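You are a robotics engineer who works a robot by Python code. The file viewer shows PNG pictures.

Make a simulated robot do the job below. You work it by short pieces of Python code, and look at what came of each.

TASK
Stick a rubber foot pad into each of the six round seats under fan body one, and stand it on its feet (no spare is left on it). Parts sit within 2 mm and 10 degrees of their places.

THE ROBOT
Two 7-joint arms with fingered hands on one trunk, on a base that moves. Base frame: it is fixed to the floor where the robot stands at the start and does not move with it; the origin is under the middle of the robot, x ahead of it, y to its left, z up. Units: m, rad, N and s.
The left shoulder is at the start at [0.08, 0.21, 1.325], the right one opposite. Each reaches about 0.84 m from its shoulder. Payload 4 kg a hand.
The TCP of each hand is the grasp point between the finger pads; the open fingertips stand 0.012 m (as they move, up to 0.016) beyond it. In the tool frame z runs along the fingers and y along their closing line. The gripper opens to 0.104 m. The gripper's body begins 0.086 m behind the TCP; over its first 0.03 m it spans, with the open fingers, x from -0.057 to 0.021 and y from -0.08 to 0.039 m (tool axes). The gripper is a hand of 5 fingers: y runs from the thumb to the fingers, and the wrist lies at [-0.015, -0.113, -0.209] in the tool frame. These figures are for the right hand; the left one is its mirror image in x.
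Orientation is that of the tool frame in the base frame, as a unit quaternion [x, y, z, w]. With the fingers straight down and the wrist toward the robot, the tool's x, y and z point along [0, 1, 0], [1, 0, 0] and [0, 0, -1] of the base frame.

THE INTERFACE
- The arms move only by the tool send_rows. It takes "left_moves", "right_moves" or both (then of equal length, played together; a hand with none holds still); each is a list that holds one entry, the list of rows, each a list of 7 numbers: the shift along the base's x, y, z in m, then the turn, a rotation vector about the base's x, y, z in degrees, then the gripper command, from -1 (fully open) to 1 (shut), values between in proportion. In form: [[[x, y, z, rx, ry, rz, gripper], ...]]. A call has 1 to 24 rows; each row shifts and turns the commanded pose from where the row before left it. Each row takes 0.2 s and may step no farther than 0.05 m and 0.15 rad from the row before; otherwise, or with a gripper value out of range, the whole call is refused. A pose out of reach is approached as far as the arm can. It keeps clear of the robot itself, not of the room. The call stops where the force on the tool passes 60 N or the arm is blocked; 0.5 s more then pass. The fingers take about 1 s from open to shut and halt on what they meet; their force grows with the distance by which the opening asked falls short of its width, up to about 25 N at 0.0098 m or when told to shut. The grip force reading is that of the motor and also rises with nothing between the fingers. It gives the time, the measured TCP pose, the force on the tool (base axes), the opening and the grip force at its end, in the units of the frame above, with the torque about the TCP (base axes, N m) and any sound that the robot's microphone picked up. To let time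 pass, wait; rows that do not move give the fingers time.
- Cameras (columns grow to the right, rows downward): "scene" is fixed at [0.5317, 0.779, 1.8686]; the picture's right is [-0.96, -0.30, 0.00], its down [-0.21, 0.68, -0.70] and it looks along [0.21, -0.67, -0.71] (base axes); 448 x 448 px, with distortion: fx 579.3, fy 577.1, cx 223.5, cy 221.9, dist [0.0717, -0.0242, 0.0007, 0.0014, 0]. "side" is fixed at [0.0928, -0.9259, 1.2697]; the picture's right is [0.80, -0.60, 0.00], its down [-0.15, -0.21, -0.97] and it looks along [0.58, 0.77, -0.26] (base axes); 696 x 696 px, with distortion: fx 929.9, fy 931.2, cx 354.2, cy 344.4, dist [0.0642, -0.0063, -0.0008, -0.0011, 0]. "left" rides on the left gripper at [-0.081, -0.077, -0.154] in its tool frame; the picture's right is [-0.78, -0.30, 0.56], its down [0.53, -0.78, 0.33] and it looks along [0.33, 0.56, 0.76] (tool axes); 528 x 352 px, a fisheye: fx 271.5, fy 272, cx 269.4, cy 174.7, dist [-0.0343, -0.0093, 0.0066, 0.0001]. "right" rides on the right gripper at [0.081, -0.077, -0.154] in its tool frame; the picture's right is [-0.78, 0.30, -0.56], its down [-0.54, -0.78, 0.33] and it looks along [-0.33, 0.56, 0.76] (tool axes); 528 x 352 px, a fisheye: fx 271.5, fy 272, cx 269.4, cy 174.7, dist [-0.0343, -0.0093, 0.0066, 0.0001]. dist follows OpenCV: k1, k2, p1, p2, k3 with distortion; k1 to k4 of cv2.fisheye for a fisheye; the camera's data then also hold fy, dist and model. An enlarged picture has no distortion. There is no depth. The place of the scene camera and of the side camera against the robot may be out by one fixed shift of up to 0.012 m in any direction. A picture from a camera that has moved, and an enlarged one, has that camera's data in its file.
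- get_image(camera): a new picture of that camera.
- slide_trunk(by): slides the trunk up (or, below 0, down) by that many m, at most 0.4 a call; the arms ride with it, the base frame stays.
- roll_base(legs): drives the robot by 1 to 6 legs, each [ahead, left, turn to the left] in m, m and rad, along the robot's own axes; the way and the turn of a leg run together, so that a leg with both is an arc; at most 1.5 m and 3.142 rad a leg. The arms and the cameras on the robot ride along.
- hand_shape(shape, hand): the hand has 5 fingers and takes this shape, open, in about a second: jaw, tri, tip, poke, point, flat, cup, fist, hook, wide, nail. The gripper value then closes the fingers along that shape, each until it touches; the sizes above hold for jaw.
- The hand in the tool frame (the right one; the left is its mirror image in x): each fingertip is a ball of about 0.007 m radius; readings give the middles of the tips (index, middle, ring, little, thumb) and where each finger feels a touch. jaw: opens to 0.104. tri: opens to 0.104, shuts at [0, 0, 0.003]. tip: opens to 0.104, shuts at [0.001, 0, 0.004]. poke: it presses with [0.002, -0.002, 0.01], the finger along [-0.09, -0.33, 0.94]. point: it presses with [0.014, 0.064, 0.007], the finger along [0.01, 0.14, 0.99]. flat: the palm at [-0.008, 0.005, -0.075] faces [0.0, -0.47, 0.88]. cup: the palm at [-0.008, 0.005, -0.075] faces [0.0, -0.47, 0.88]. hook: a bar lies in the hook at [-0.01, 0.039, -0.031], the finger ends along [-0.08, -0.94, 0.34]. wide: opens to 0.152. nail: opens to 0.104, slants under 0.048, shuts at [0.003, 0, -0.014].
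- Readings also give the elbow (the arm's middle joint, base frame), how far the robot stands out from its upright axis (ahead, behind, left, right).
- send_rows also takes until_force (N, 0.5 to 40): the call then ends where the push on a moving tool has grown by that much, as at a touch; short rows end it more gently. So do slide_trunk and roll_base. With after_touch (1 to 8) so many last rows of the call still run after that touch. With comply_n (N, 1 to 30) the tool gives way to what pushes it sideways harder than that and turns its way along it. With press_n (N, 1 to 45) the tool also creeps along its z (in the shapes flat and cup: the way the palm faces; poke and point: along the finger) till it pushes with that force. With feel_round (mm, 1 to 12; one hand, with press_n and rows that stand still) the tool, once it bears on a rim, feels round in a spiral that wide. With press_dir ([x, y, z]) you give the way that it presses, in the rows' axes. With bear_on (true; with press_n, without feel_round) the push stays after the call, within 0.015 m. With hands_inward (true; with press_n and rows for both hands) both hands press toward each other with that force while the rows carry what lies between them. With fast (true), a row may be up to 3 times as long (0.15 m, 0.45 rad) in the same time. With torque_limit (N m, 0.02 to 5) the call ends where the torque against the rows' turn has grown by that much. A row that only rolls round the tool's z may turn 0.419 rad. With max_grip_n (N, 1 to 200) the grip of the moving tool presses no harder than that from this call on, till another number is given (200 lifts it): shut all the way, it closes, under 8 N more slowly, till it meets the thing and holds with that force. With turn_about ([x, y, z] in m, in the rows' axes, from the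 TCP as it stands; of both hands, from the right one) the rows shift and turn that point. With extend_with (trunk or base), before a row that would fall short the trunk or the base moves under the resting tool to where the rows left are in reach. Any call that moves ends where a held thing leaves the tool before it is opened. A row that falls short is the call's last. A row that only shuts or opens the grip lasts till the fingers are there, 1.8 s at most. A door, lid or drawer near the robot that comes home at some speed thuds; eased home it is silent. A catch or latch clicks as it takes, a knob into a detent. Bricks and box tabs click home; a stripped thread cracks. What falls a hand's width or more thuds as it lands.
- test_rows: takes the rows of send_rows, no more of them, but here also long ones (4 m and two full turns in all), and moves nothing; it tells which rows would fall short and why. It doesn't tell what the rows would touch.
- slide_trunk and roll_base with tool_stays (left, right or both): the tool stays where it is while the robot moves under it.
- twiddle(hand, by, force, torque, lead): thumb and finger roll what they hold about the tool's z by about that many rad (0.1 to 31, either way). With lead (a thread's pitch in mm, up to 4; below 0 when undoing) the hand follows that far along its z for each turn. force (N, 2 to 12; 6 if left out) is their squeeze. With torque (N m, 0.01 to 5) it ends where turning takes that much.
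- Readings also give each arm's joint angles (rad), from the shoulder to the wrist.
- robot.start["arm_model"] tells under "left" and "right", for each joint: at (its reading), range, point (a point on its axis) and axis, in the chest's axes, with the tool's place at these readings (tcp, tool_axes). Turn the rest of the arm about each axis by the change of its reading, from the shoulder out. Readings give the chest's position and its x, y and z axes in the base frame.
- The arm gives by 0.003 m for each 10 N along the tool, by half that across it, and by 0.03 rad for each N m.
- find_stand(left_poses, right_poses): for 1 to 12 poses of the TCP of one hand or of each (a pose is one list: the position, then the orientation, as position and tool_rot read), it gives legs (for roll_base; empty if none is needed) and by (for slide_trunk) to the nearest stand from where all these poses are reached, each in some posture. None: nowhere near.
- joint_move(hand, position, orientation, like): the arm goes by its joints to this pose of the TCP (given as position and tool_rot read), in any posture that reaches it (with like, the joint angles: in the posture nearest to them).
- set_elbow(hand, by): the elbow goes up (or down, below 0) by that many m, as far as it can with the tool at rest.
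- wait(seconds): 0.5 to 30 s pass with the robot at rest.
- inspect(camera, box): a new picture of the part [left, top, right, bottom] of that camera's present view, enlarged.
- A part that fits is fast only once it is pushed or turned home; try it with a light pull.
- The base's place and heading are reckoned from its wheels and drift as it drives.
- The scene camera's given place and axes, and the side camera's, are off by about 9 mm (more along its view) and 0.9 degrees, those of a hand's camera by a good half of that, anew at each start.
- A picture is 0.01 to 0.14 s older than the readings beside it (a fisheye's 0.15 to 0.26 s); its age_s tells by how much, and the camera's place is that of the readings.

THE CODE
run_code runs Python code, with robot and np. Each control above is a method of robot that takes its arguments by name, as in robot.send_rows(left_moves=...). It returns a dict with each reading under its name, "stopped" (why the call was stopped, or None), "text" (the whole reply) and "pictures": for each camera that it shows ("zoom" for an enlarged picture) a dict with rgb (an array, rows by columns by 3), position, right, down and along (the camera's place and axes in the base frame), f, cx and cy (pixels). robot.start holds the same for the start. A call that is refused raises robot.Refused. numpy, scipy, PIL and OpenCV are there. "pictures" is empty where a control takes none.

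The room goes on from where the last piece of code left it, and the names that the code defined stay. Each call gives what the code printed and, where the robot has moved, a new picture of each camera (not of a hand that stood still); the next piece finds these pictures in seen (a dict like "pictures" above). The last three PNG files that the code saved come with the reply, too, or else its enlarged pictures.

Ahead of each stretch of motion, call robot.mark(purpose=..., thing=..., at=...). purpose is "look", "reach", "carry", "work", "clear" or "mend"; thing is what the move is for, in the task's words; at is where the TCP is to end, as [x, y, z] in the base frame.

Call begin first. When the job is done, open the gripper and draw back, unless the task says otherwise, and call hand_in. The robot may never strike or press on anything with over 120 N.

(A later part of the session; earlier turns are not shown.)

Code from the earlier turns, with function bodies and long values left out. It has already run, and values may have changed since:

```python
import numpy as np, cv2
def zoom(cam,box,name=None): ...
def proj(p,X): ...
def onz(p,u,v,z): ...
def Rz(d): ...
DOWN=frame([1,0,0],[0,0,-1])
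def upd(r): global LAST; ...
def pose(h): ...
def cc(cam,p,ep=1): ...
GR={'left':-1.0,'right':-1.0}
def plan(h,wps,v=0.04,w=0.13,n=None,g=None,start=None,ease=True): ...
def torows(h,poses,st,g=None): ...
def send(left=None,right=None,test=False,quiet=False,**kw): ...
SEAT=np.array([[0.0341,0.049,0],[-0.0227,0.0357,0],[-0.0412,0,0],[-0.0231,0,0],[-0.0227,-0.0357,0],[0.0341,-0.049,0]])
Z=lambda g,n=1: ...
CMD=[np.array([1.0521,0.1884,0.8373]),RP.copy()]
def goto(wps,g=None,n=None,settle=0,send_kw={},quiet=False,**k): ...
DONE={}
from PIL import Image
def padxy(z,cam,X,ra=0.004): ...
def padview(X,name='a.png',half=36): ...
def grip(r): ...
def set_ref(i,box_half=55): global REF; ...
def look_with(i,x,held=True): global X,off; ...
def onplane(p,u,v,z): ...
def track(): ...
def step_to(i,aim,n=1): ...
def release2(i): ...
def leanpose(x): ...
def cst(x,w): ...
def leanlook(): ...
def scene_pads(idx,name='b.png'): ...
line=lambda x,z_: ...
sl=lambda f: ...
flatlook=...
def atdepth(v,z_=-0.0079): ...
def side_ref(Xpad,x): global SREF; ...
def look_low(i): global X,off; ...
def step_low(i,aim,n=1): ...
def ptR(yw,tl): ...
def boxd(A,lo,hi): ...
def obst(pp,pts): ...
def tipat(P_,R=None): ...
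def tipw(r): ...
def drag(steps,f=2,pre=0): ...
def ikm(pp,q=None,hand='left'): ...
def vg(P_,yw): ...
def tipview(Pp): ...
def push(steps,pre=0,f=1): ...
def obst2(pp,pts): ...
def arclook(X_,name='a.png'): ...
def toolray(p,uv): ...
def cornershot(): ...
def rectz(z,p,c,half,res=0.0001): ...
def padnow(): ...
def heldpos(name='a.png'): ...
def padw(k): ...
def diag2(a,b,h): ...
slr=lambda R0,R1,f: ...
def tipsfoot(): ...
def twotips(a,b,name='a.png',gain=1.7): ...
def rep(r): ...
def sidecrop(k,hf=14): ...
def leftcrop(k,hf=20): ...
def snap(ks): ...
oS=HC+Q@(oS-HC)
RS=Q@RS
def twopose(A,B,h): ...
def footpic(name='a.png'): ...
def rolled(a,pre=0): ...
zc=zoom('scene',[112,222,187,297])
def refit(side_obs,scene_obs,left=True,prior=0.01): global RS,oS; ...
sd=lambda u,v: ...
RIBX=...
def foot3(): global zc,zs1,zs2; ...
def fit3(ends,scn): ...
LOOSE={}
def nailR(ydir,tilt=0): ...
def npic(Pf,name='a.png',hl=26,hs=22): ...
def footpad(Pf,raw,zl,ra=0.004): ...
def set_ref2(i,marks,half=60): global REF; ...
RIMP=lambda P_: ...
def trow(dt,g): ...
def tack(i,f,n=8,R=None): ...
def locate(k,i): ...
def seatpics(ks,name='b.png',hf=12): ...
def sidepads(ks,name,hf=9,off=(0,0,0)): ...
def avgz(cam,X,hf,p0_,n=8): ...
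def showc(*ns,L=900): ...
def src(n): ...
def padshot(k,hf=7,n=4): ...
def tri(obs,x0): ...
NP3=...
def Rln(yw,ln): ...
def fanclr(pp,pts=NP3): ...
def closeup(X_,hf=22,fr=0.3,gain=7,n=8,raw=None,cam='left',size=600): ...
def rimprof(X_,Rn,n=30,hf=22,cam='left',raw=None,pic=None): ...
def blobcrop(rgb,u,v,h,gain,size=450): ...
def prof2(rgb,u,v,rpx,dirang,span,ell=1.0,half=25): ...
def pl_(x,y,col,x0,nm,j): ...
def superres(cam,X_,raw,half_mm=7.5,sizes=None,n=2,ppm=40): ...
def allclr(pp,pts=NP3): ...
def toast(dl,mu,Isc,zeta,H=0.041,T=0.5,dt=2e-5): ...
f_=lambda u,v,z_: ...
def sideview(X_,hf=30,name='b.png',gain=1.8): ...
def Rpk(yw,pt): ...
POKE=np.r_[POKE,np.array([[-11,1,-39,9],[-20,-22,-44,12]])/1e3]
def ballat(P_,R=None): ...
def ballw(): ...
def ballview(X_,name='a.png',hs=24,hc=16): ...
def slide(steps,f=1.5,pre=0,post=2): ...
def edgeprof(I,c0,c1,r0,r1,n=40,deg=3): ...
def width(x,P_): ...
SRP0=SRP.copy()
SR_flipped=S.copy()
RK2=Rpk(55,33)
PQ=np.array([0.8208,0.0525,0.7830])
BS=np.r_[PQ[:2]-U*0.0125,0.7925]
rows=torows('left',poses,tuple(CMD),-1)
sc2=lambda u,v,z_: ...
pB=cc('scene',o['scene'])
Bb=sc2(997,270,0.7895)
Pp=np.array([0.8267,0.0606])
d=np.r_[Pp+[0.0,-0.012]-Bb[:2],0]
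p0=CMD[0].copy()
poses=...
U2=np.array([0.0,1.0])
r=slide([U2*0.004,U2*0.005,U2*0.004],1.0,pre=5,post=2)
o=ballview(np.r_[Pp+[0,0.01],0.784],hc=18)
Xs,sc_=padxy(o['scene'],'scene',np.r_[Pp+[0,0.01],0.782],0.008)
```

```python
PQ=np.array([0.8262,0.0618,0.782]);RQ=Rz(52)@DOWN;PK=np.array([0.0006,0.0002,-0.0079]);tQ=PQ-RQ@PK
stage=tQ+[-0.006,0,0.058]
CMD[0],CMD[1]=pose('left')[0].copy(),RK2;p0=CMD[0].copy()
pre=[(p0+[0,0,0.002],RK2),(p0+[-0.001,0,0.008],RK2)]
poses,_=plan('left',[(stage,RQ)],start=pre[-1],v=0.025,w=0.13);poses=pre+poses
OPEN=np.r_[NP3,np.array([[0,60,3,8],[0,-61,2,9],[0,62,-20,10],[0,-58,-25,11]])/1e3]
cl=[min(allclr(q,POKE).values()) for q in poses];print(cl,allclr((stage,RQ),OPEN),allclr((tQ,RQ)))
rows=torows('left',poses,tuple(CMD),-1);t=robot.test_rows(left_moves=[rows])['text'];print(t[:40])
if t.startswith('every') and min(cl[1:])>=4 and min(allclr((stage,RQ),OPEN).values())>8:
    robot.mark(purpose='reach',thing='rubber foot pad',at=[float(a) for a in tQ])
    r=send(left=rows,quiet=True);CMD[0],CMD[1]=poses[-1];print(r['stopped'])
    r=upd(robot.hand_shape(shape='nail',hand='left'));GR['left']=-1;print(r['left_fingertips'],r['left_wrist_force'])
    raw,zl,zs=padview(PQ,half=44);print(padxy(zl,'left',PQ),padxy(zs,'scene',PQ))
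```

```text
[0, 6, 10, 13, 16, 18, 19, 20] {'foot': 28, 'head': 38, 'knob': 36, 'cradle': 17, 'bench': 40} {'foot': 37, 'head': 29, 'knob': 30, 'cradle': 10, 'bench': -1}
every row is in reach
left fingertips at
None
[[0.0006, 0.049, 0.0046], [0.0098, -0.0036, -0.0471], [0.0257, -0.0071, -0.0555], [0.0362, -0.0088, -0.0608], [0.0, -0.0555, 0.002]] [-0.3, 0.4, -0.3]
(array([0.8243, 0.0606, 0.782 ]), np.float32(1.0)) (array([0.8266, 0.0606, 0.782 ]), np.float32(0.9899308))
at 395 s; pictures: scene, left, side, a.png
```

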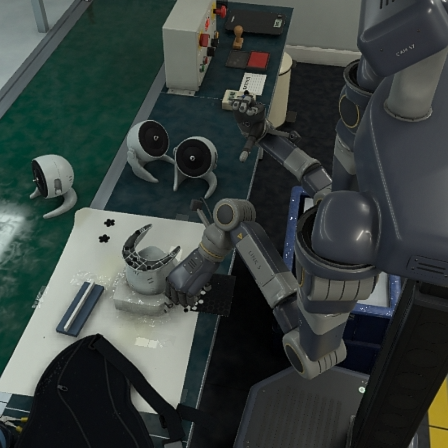

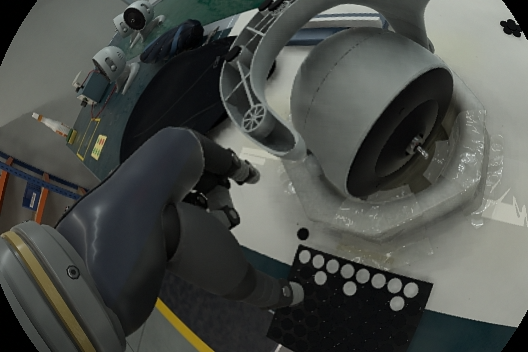

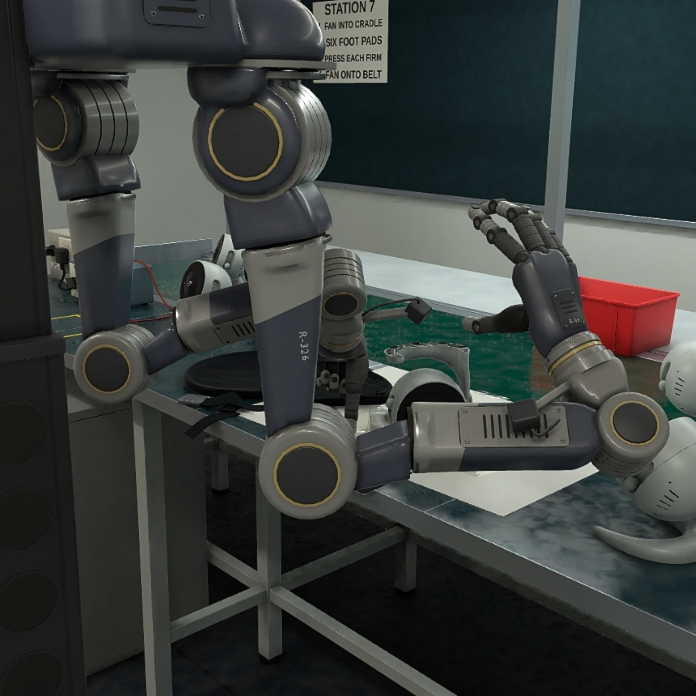

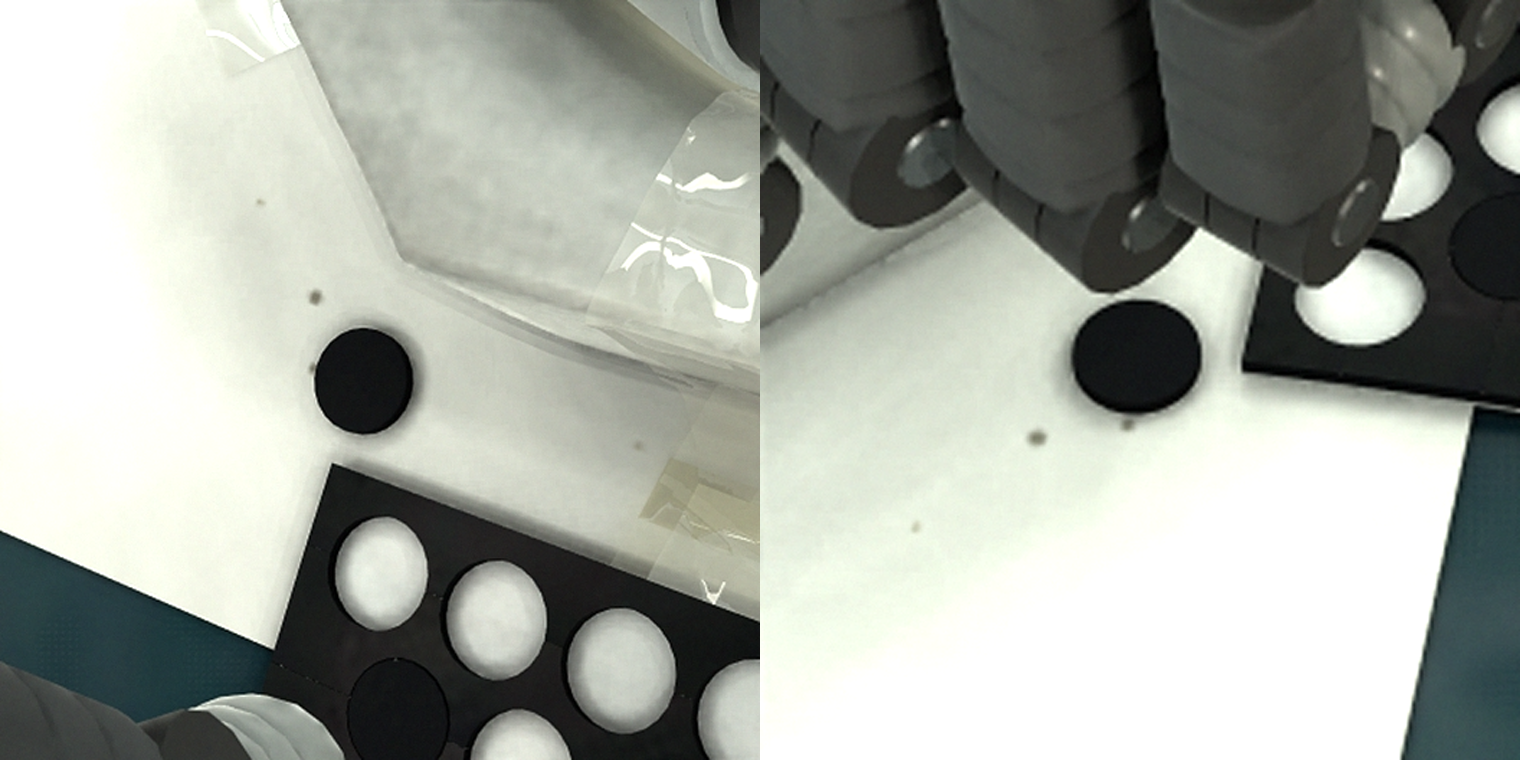

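```python
rawL=cc('left',robot.get_image(camera='left')['pictures']['left']);CAL={}
for k in(1,3,2):
    X_=oS+RS@(SEAT[k]+DONE[k]);d=rawL['position']-X_;print(k,round(np.linalg.norm(d),3),round(np.degrees(np.arccos(-RS[:,2]@d/np.linalg.norm(d)))),np.round(proj(rawL,X_)[0]))
    CAL[k]=superres('left',X_,rawL,half_mm=9,sizes=range(74,88,2),n=3,ppm=50)
Image.fromarray(np.hstack([np.clip(CAL[k][150:750]*7,0,255).astype(np.uint8) for k in(1,3)])).save('a.png')
```

```text
1 0.152 71 [234.  57.]
3 0.157 71 [278.   9.]
2 0.175 73 [264.   9.]
at 417 s; pictures: a.png
```

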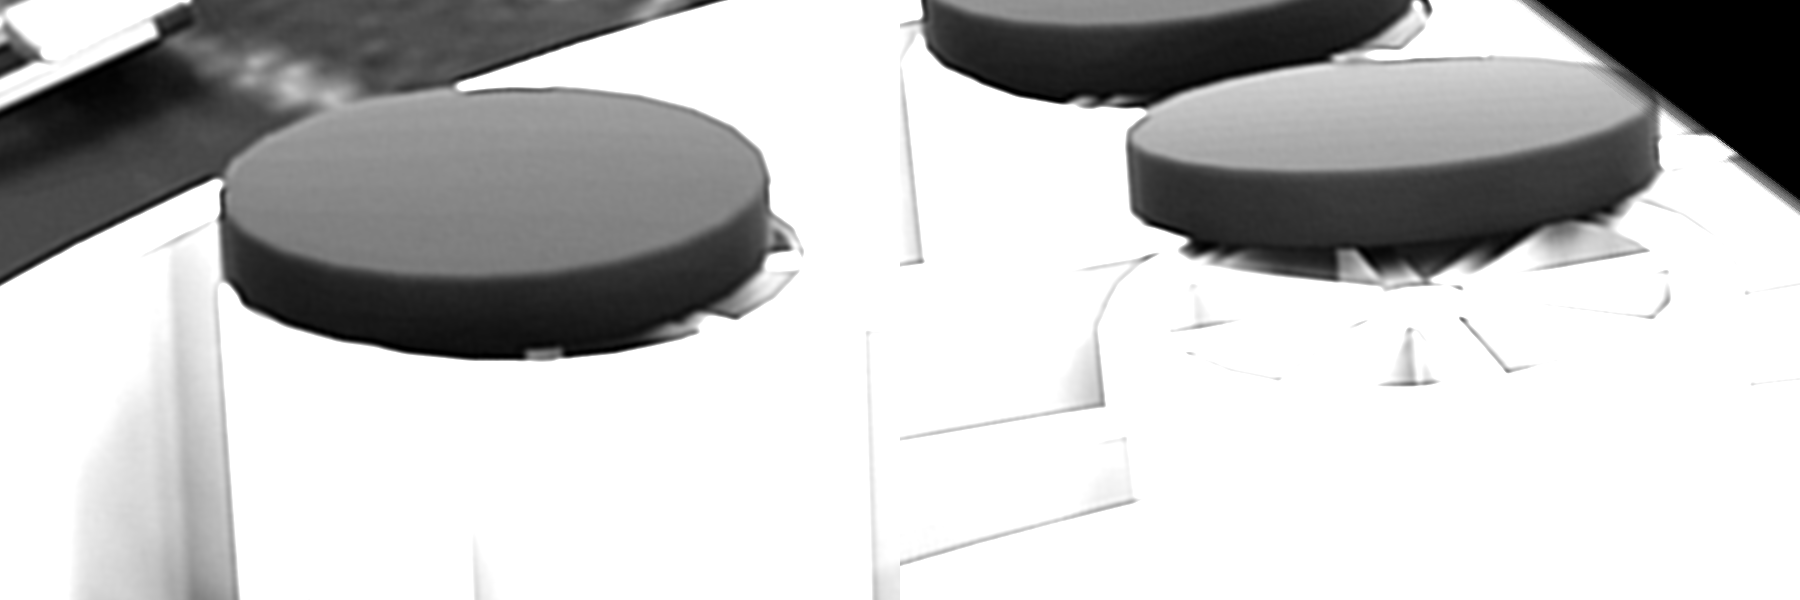

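```python
zc_prev=zc;foot3();print(r['text'][:20])
t1=robot.get_image(camera='side');print(t1['text'][:300])
```

```text
clock: 394.9
left_po
taken
at 421 s; pictures: a.png, b.png
```

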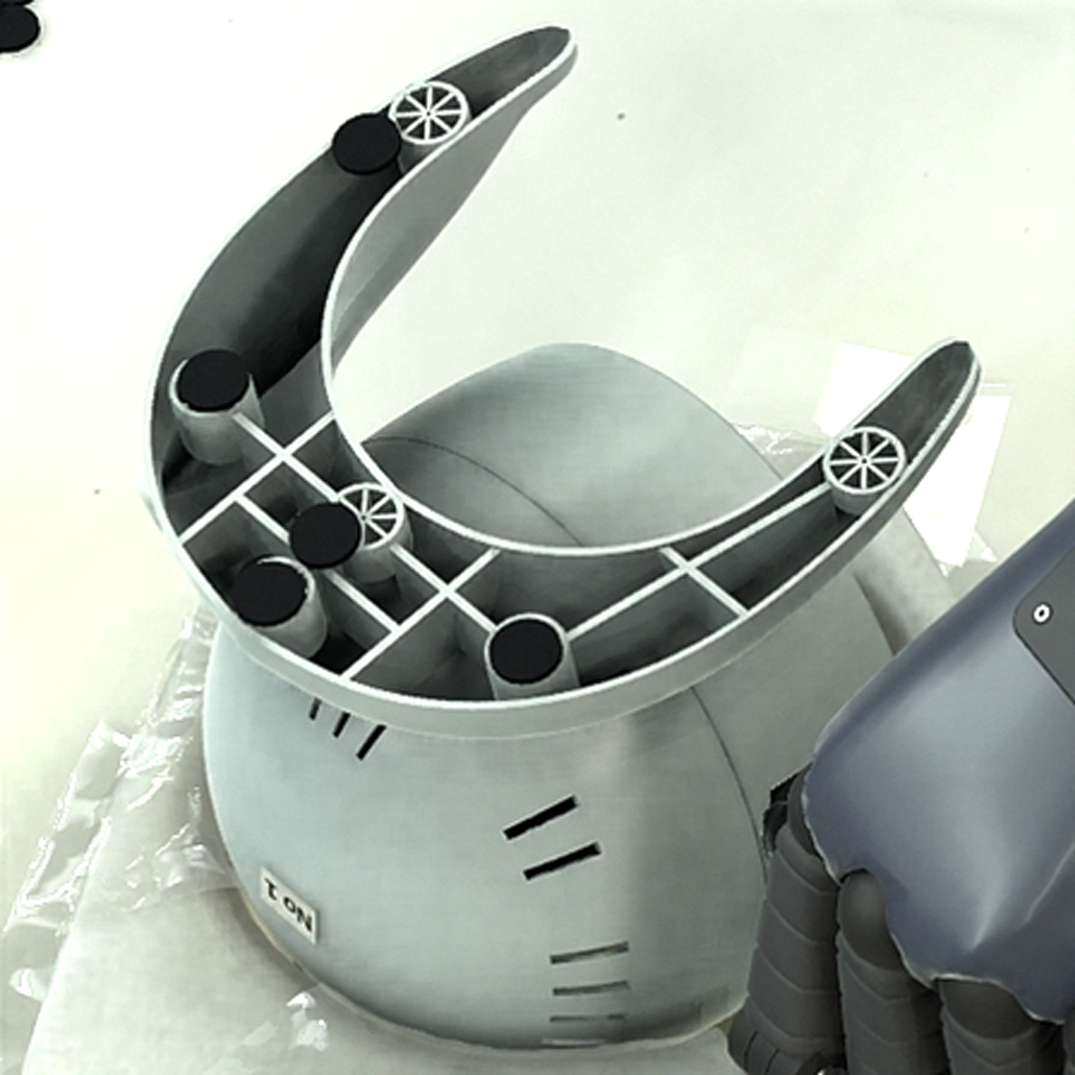

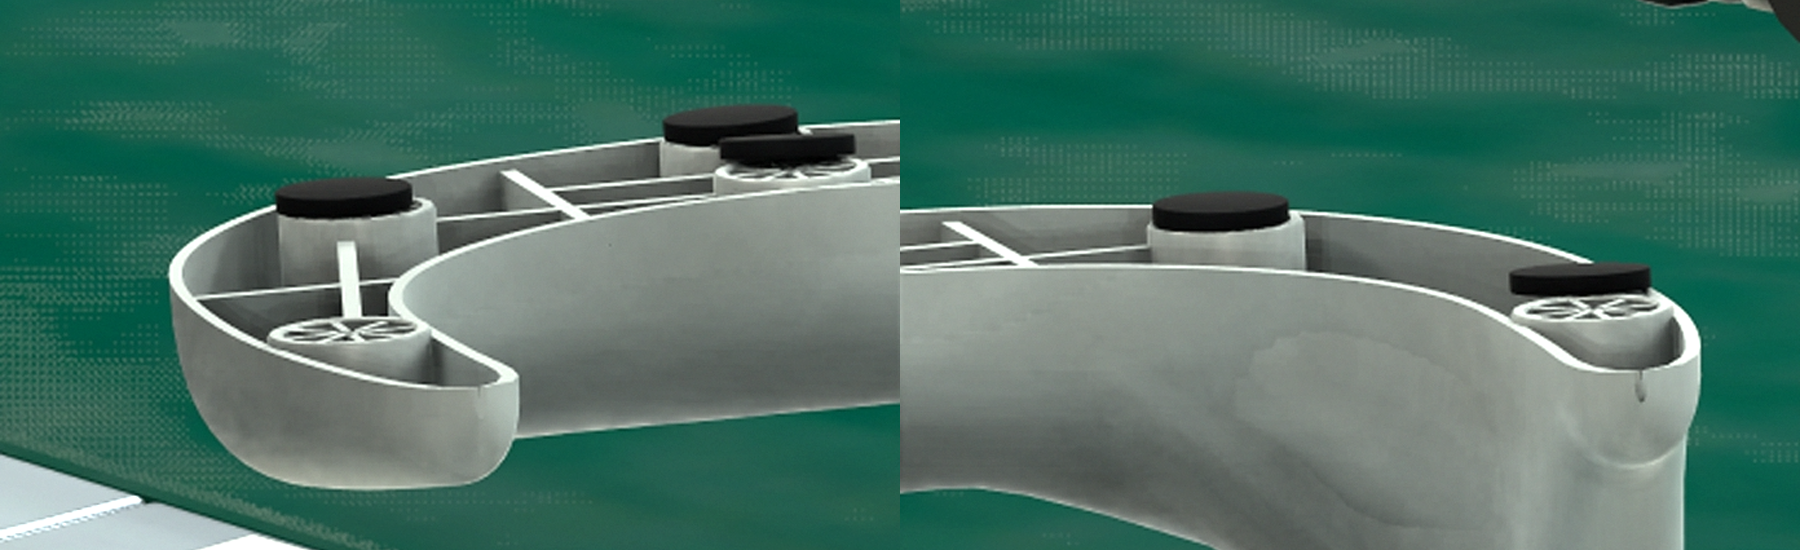

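```python
za=zoom('scene',[112,222,187,297]);la=robot.get_image(camera='left')['pictures']['left']
zb=zoom('scene',[112,222,187,297]);lb=robot.get_image(camera='left')['pictures']['left']
g_=lambda z:cv2.GaussianBlur(z['rgb'].astype(np.float32).mean(2),(0,0),1)
d1=np.abs(g_(zc)-g_(zb)*g_(zc).mean()/g_(zb).mean());d2=np.abs(g_(rawL)-g_(lb)*g_(rawL).mean()/g_(lb).mean())
print(d1.max(),d2.max())
Image.fromarray(np.hstack([cv2.resize(np.clip(d1*12,0,255).astype(np.uint8),(704,704)),cv2.resize(np.clip(d2*12,0,255).astype(np.uint8),(1056,704))])).save('a.png')
print(lb.keys(),lb.get('age_s'))
```

```text
4.1272964 24.981705
dict_keys(['position', 'right', 'down', 'along', 'f', 'cx', 'cy', 'fy', 'dist', 'model', 'age_s', 'rgb']) 0.246
at 423 s; pictures: a.png
```

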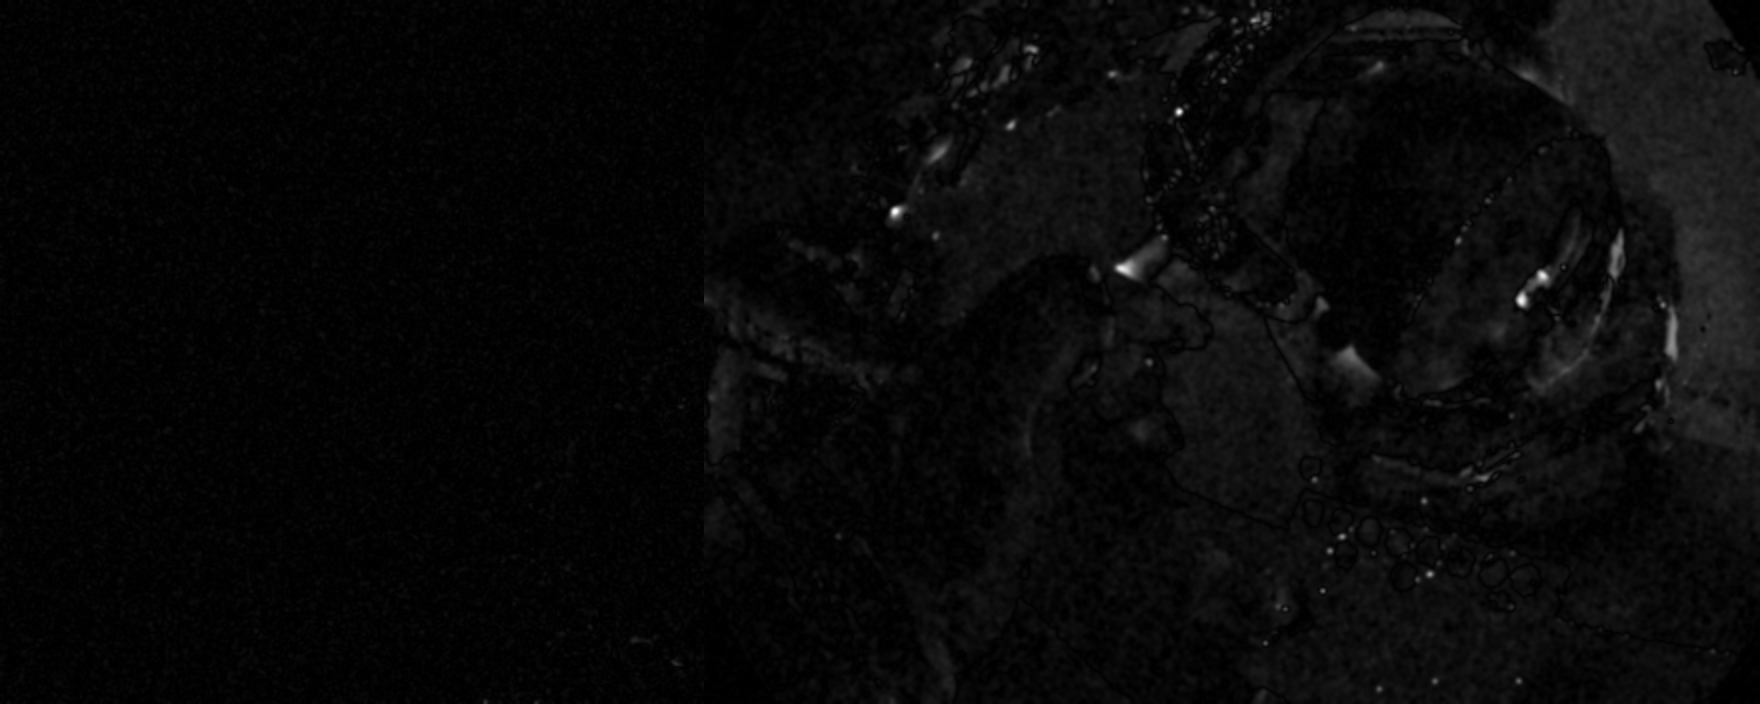

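```python
for nm,I,a_ in[('pad1',CAL[1],(380,600,422,424)),('pad1 left',CAL[1],(270,370,392,420)),('pad3',CAL[3],(330,520,320,319)),('dropped 0 (now)',SRP0,(380,500,503,535)),('dropped 0 (before)',cv2.resize(SR_flipped,None,fx=50/45,fy=50/45,interpolation=cv2.INTER_CUBIC),(330,460,582,582))]:
    x,P_=edgeprof(I,*a_);print(nm,width(x,P_),np.round(P_[16:70:3],1).tolist())
oS17,RS17=oS.copy(),RS.copy()
pc_=fit3([(0,-1,269,337),(0,1,430,328),(1,-1,279,222),(1,1,437,209),(2,-1,660,147),(3,-1,714,178),(3,1,868,165),(4,-1,1148,231),(4,1,1304,221),(5,-1,1511,316),(5,1,1672,305)],
 [(SEAT[0],864,461,0.6),(SEAT[5],429,112,0.6),(SEAT[3],366,514,0.8),(RIBX['a'],285,455,0.8),(RIBX['b'],447,593,0.8),(RIBX['c'],686,566,0.8)])
print(RS)
for nm,u,v,zz in(('5',367,143,-0.001),('3',325,534,-0.001),('4',211,381,-0.001),('1',527,651,-0.001),('2',269,595,-0.001)):
    P_=onplane(pc_,u/2.4,v/2.4,zz);print(nm,np.round(P_*1e3,1),np.round((P_-SEAT[int(nm)])*1e3,1));LOOSE[int(nm)]=P_
```

```text
pad1 11.6 [18.200000762939453, 18.100000381469727, 17.899999618530273, 17.700000762939453, 17.700000762939453, 17.700000762939453, 17.600000381469727, 16.200000762939453, 13.199999809265137, 10.100000381469727, 7.800000190734863, 6.5, 5.800000190734863, 5.599999904632568, 5.400000095367432, 5.199999809265137, 5.0, 4.800000190734863]
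pad1 left 11.5 [18.299999237060547, 18.200000762939453, 18.0, 17.799999237060547, 17.600000381469727, 17.600000381469727, 17.700000762939453, 16.299999237060547, 13.100000381469727, 9.699999809265137, 7.400000095367432, 6.099999904632568, 5.300000190734863, 5.099999904632568, 4.900000095367432, 4.699999809265137, 4.5, 4.400000095367432]
pad3 10.1 [24.100000381469727, 23.899999618530273, 23.799999237060547, 23.700000762939453, 23.600000381469727, 23.399999618530273, 23.700000762939453, 22.799999237060547, 18.299999237060547, 13.199999809265137, 10.699999809265137, 9.399999618530273, 8.600000381469727, 8.300000190734863, 8.100000381469727, 7.900000095367432, 7.800000190734863, 7.800000190734863]
dropped 0 (now) 12.0 [8.699999809265137, 8.600000381469727, 8.600000381469727, 8.600000381469727, 8.600000381469727, 8.600000381469727, 8.399999618530273, 7.699999809265137, 6.599999904632568, 5.400000095367432, 4.599999904632568, 4.0, 3.9000000953674316, 3.799999952316284, 3.799999952316284, 3.700000047683716, 3.700000047683716, 3.5999999046325684]
dropped 0 (before) 8.7 [7.400000095367432, 7.400000095367432, 7.5, 7.400000095367432, 7.5, 7.5, 7.599999904632568, 7.199999809265137, 5.800000190734863, 4.300000190734863, 3.5, 3.200000047683716, 3.0999999046325684, 3.0, 2.700000047683716, 2.5999999046325684, 2.4000000953674316, 2.200000047683716]
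moved [ 0.5  -3.02  0.51] [ 2.19 -0.59 -2.76] res [-0.8 -0.  -0.1  0.2 -1.4  1.3  0.8  0.3  0.9 -1.7  0.4 -1.   0.5  0.5
 -0.6  0.5  1.1 -1.9 -1.2  0.4  1.1  0.1  0.9 -0.1 -0.4  2.5  0.7 -1.
 -1.2  0.3 -0.1 -1.5 -1.5  0.5] tilt 7.6 head [0.9207 0.0212 0.8319]
[[-0.4467 -0.8946 -0.0087]
 [-0.8864  0.4439 -0.1316]
 [ 0.1216 -0.051  -0.9913]]
5 [ 23.3 -50.9  -1. ] [-10.8  -1.9  -1. ]
3 [-29.4  -1.1  -1. ] [-6.3 -1.1 -1. ]
4 [-22.5 -35.1  -1. ] [ 0.2  0.6 -1. ]
1 [-23.1  37.   -1. ] [-0.4  1.3 -1. ]
2 [-42.2   0.8  -1. ] [-1.   0.8 -1. ]
at 423 s; pictures: none, as the robot has not moved
```

```python
HC=np.array([0.9207,0.0212,0.8319])
PQ=np.array([0.8248,0.0608,0.782]);tQ=PQ-RQ@PK
r=upd(robot.wait(seconds=0.5)) if False else None
wps=[(tQ+[-0.002,0,0.028],RQ),(tQ+[0,0,0.0075],RQ)]
poses,_=plan('left',wps,start=tuple(CMD),n=7);print([min(allclr(q).values()) for q in poses])
r=send(left=torows('left',poses,tuple(CMD),[-0.3,0.3,0.76,0.76,0.76,0.76,0.76])+Z(0.76,3),quiet=True,max_grip_n=5);CMD[0],CMD[1]=poses[-1];grip(r)
print(np.round((pose('left')[0]-CMD[0])*1e3,1));v=flatlook(PQ)
```

```text
[23, 18, 14, 12, 12, 9, 5]
None 0.0127 0.0 None [0.8, 0.1, 0.2] [-0.0024, 0.0117, -0.0139] [-0.0032, -0.0136, -0.0161] [0.8245 0.0639 0.7821]
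[-0.6  3.6  0.5]
score 0.57 [0.8245 0.0601 0.782 ] pad in tool [-0.4 -3.1  0.3]
at 427 s; pictures: scene, left, side, a.png
```

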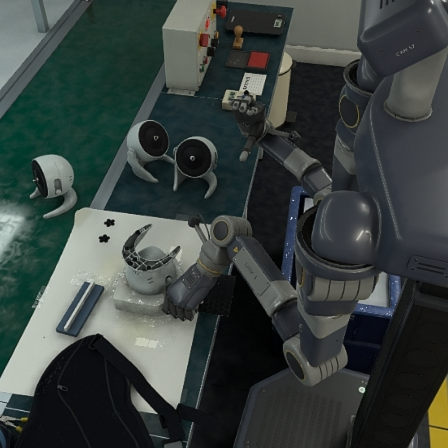

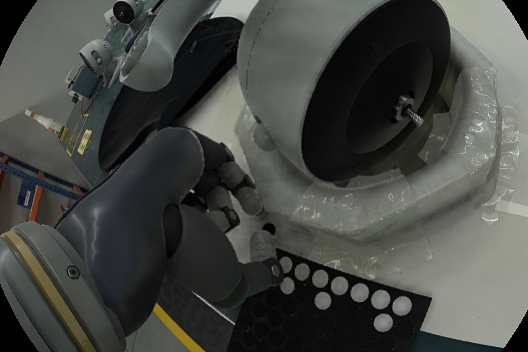

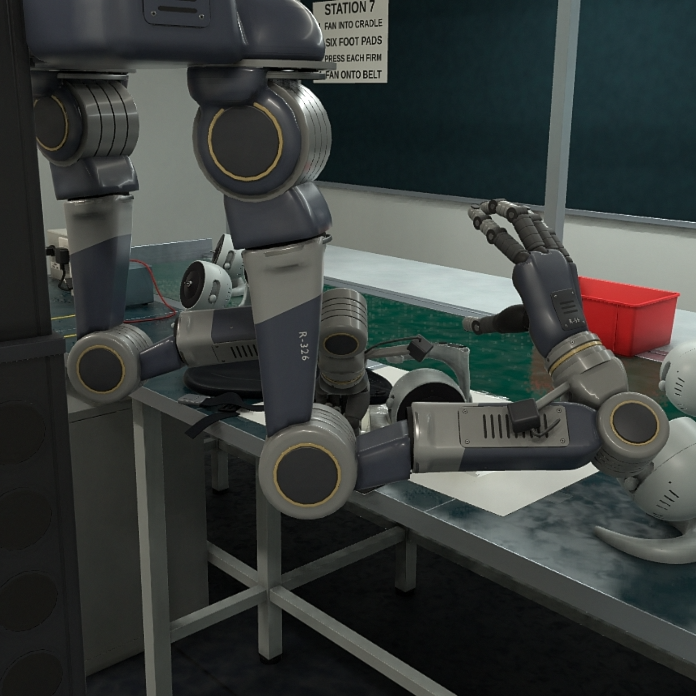

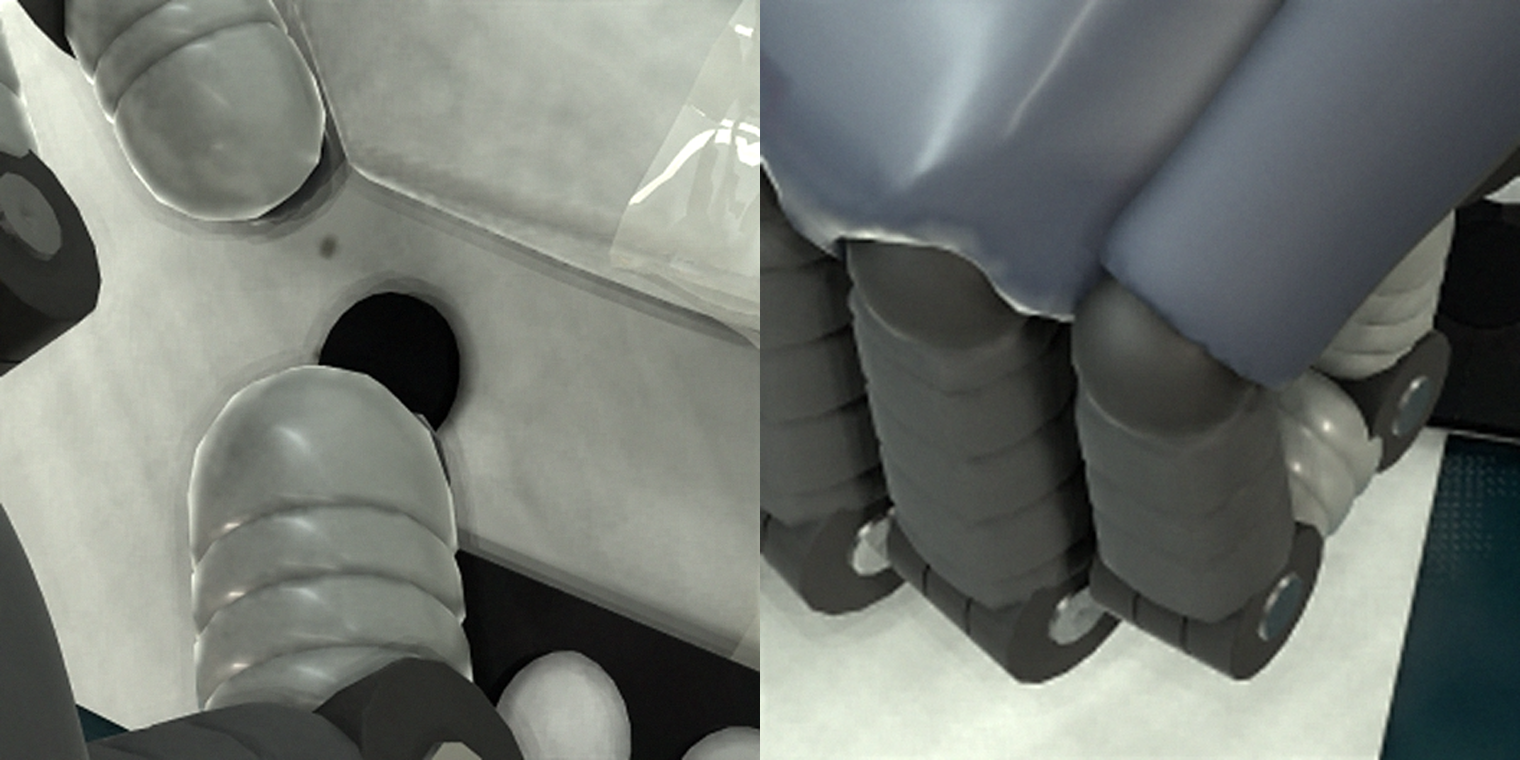

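```python
d=RQ@np.array([-0.0009,-0.0021,0.0052])
r=goto([(CMD[0]+d*[1,1,0.6],RQ),(CMD[0]+d,RQ)],g=0.76,n=2,settle=1,quiet=True)
r=send(left=Z(0.76,6),press_n=2.5,bear_on=True,quiet=True);print(r['stopped'],r['left_mean force'],r.get('left_touch'),r['left_fingertips'][0],r['left_fingertips'][4],pose('left')[0])
v=flatlook(PQ);print(np.round(atdepth(v)*1e3,1))
```

```text
None [-0.6, -0.33, 2.09] [None, None, None, None, [-0.0021, -0.0146, -0.0077]] [-0.0036, 0.0129, -0.0124] [-0.0021, -0.0144, -0.0146] [0.8248 0.0596 0.7754]
score 0.64 [0.8248 0.0613 0.782 ] pad in tool [ 1.   0.8 -6.3]
[ 0.1 -0.1 -7.9]
at 429 s; pictures: scene, left, side, a.png
```

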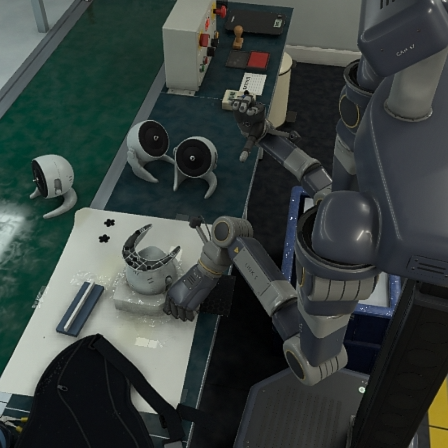

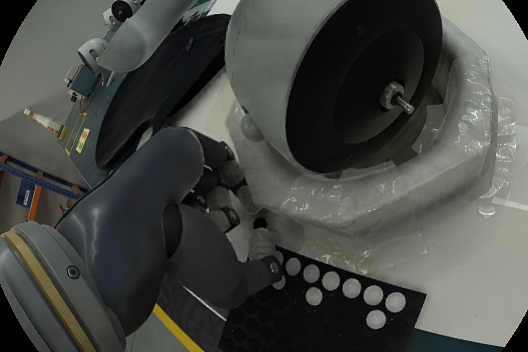

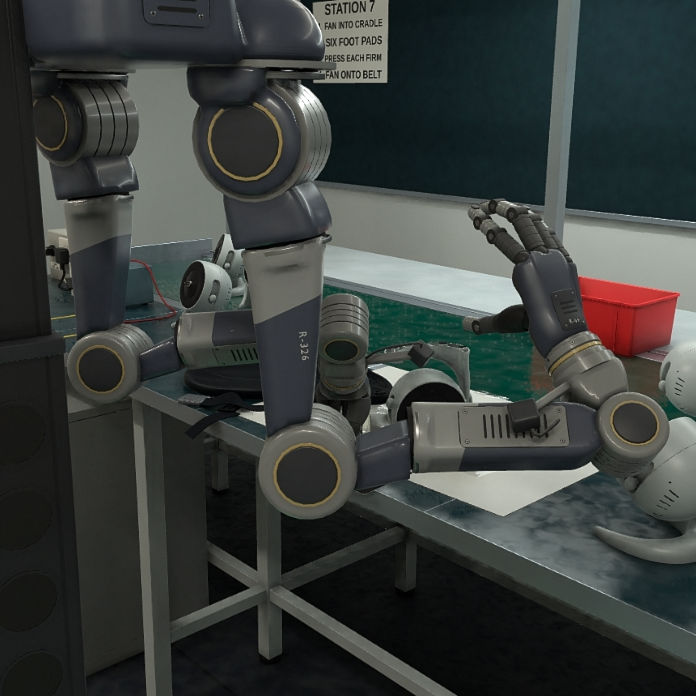

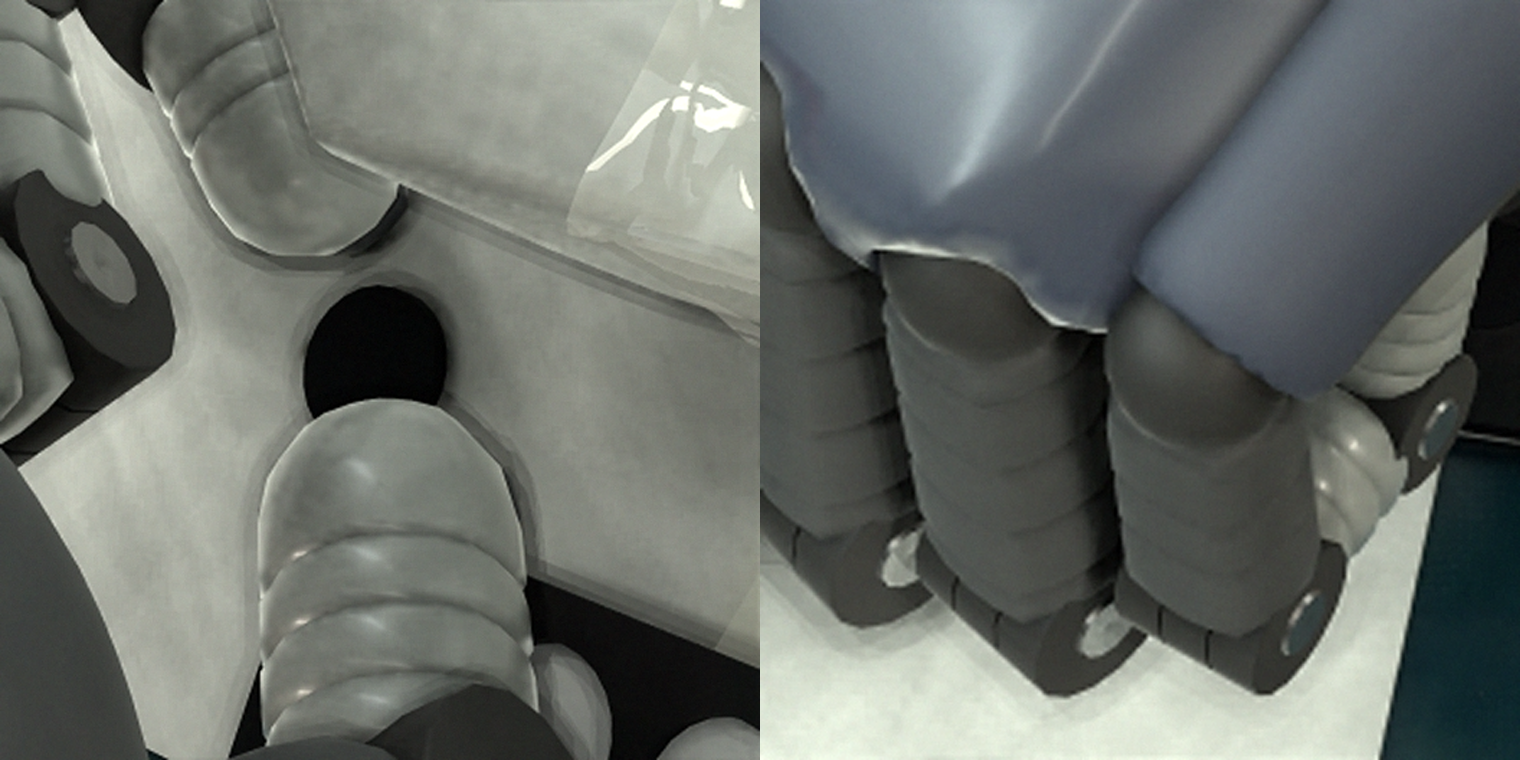

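```python
d=RQ@np.array([0.0002,0.002,0]);d=[float(a) for a in d]
r=send(left=[[*d,0,0,0,0.76]]*2+Z(0.76,5),press_n=2.5,bear_on=True,quiet=True);print(r['stopped'],r['left_mean force'],r.get('left_touch'),r['left_fingertips'][0],r['left_fingertips'][4],pose('left')[0])
v=flatlook(PQ);print(np.round(atdepth(v)*1e3,1))
```

```text
None [-0.02, -0.59, 2.53] [None, None, None, None, [0.0015, -0.0139, -0.0079]] [-0.0036, 0.0129, -0.0124] [-0.0017, -0.0141, -0.015] [0.8255 0.0633 0.7746]
score 0.42 [0.825  0.0588 0.782 ] pad in tool [-0.8 -4.2 -7.1]
[-1.2 -4.6 -7.9]
at 431 s; pictures: scene, left, side, a.png
```

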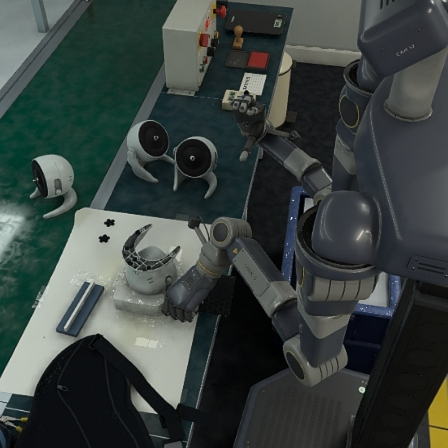

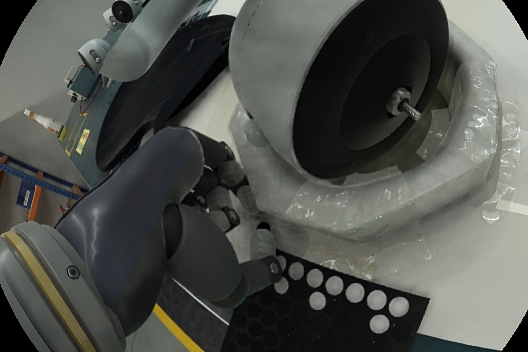

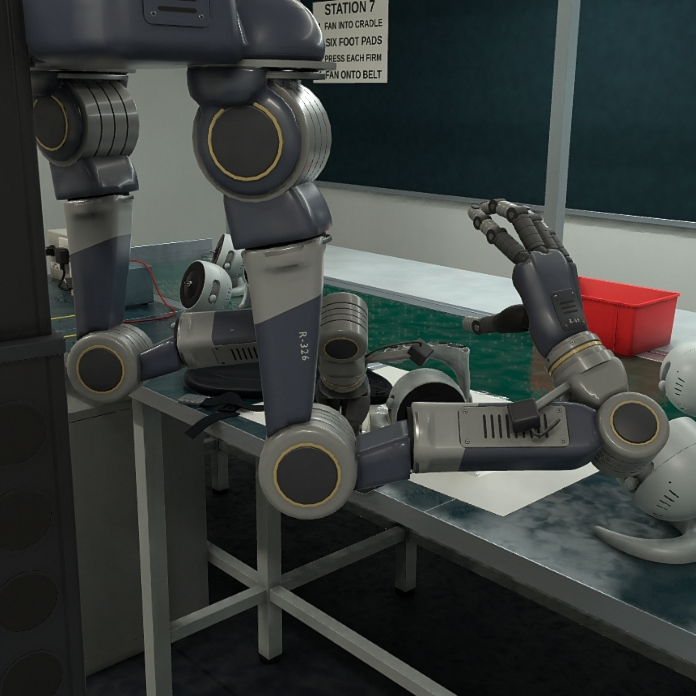

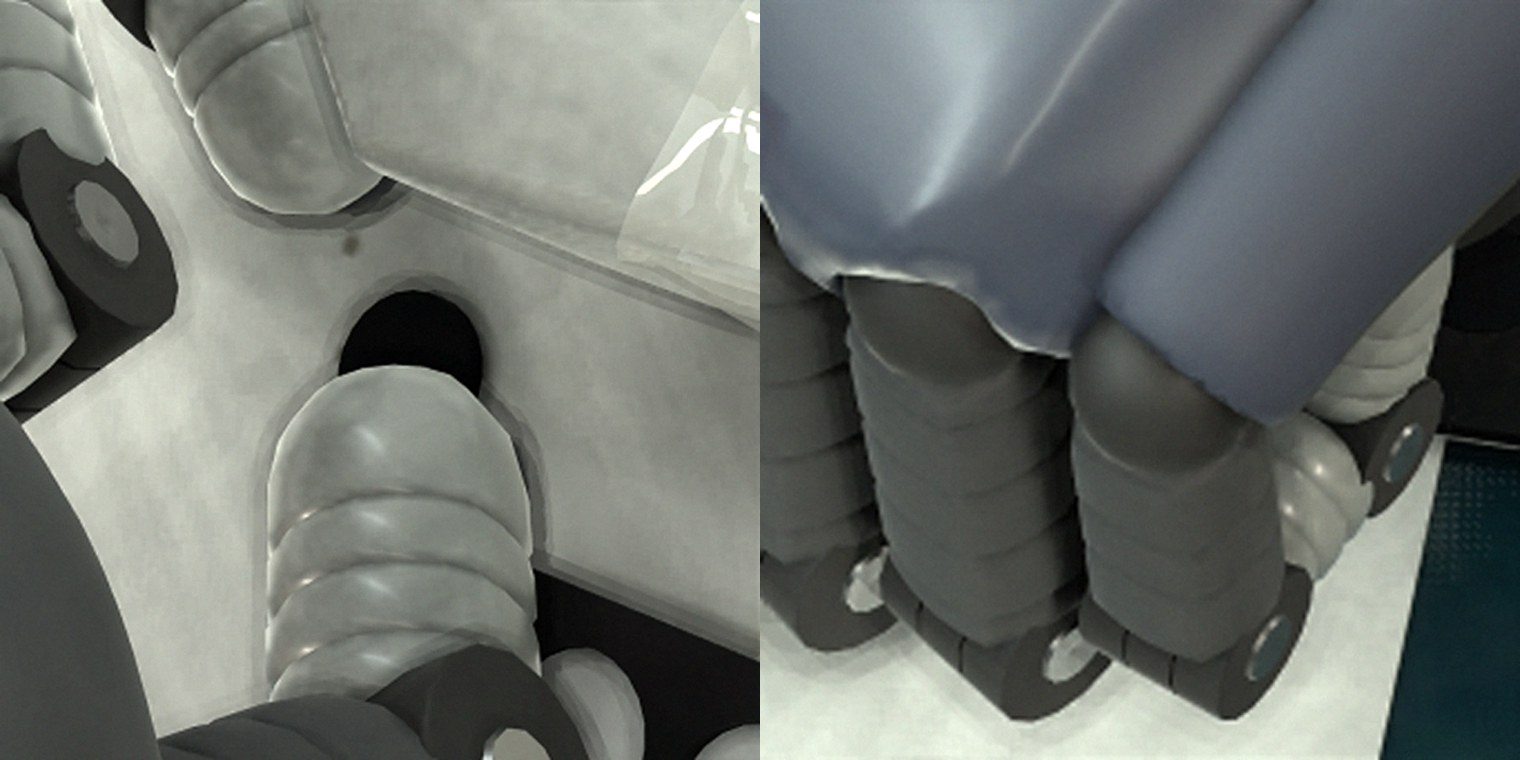

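```python
d=RQ@np.array([-0.0009,0.0024,0]);d=[float(a) for a in d]
r=send(left=[[*d,0,0,0,0.76]]*2+Z(0.76,5),press_n=2.5,bear_on=True,quiet=True);print(r['stopped'],r['left_mean force'],r.get('left_touch'),r['left_fingertips'][0],r['left_fingertips'][4],pose('left')[0])
PQ=PQ+RQ@np.array([0,0.003,0]);v=flatlook(PQ);print(np.round(atdepth(v)*1e3,1))
```

```text
None [-0.6, -0.27, 1.7] [None, None, None, None, [0.0008, -0.01, -0.0076]] [-0.0036, 0.0129, -0.0124] [-0.0025, -0.0136, -0.0156] [0.8303 0.0669 0.7734]
score 0.0 [0.8316 0.0682 0.782 ] pad in tool [ 2.9  3.2 -7.6]
[ 2.7  3.1 -7.9]
at 433 s; pictures: scene, left, side, a.png
```

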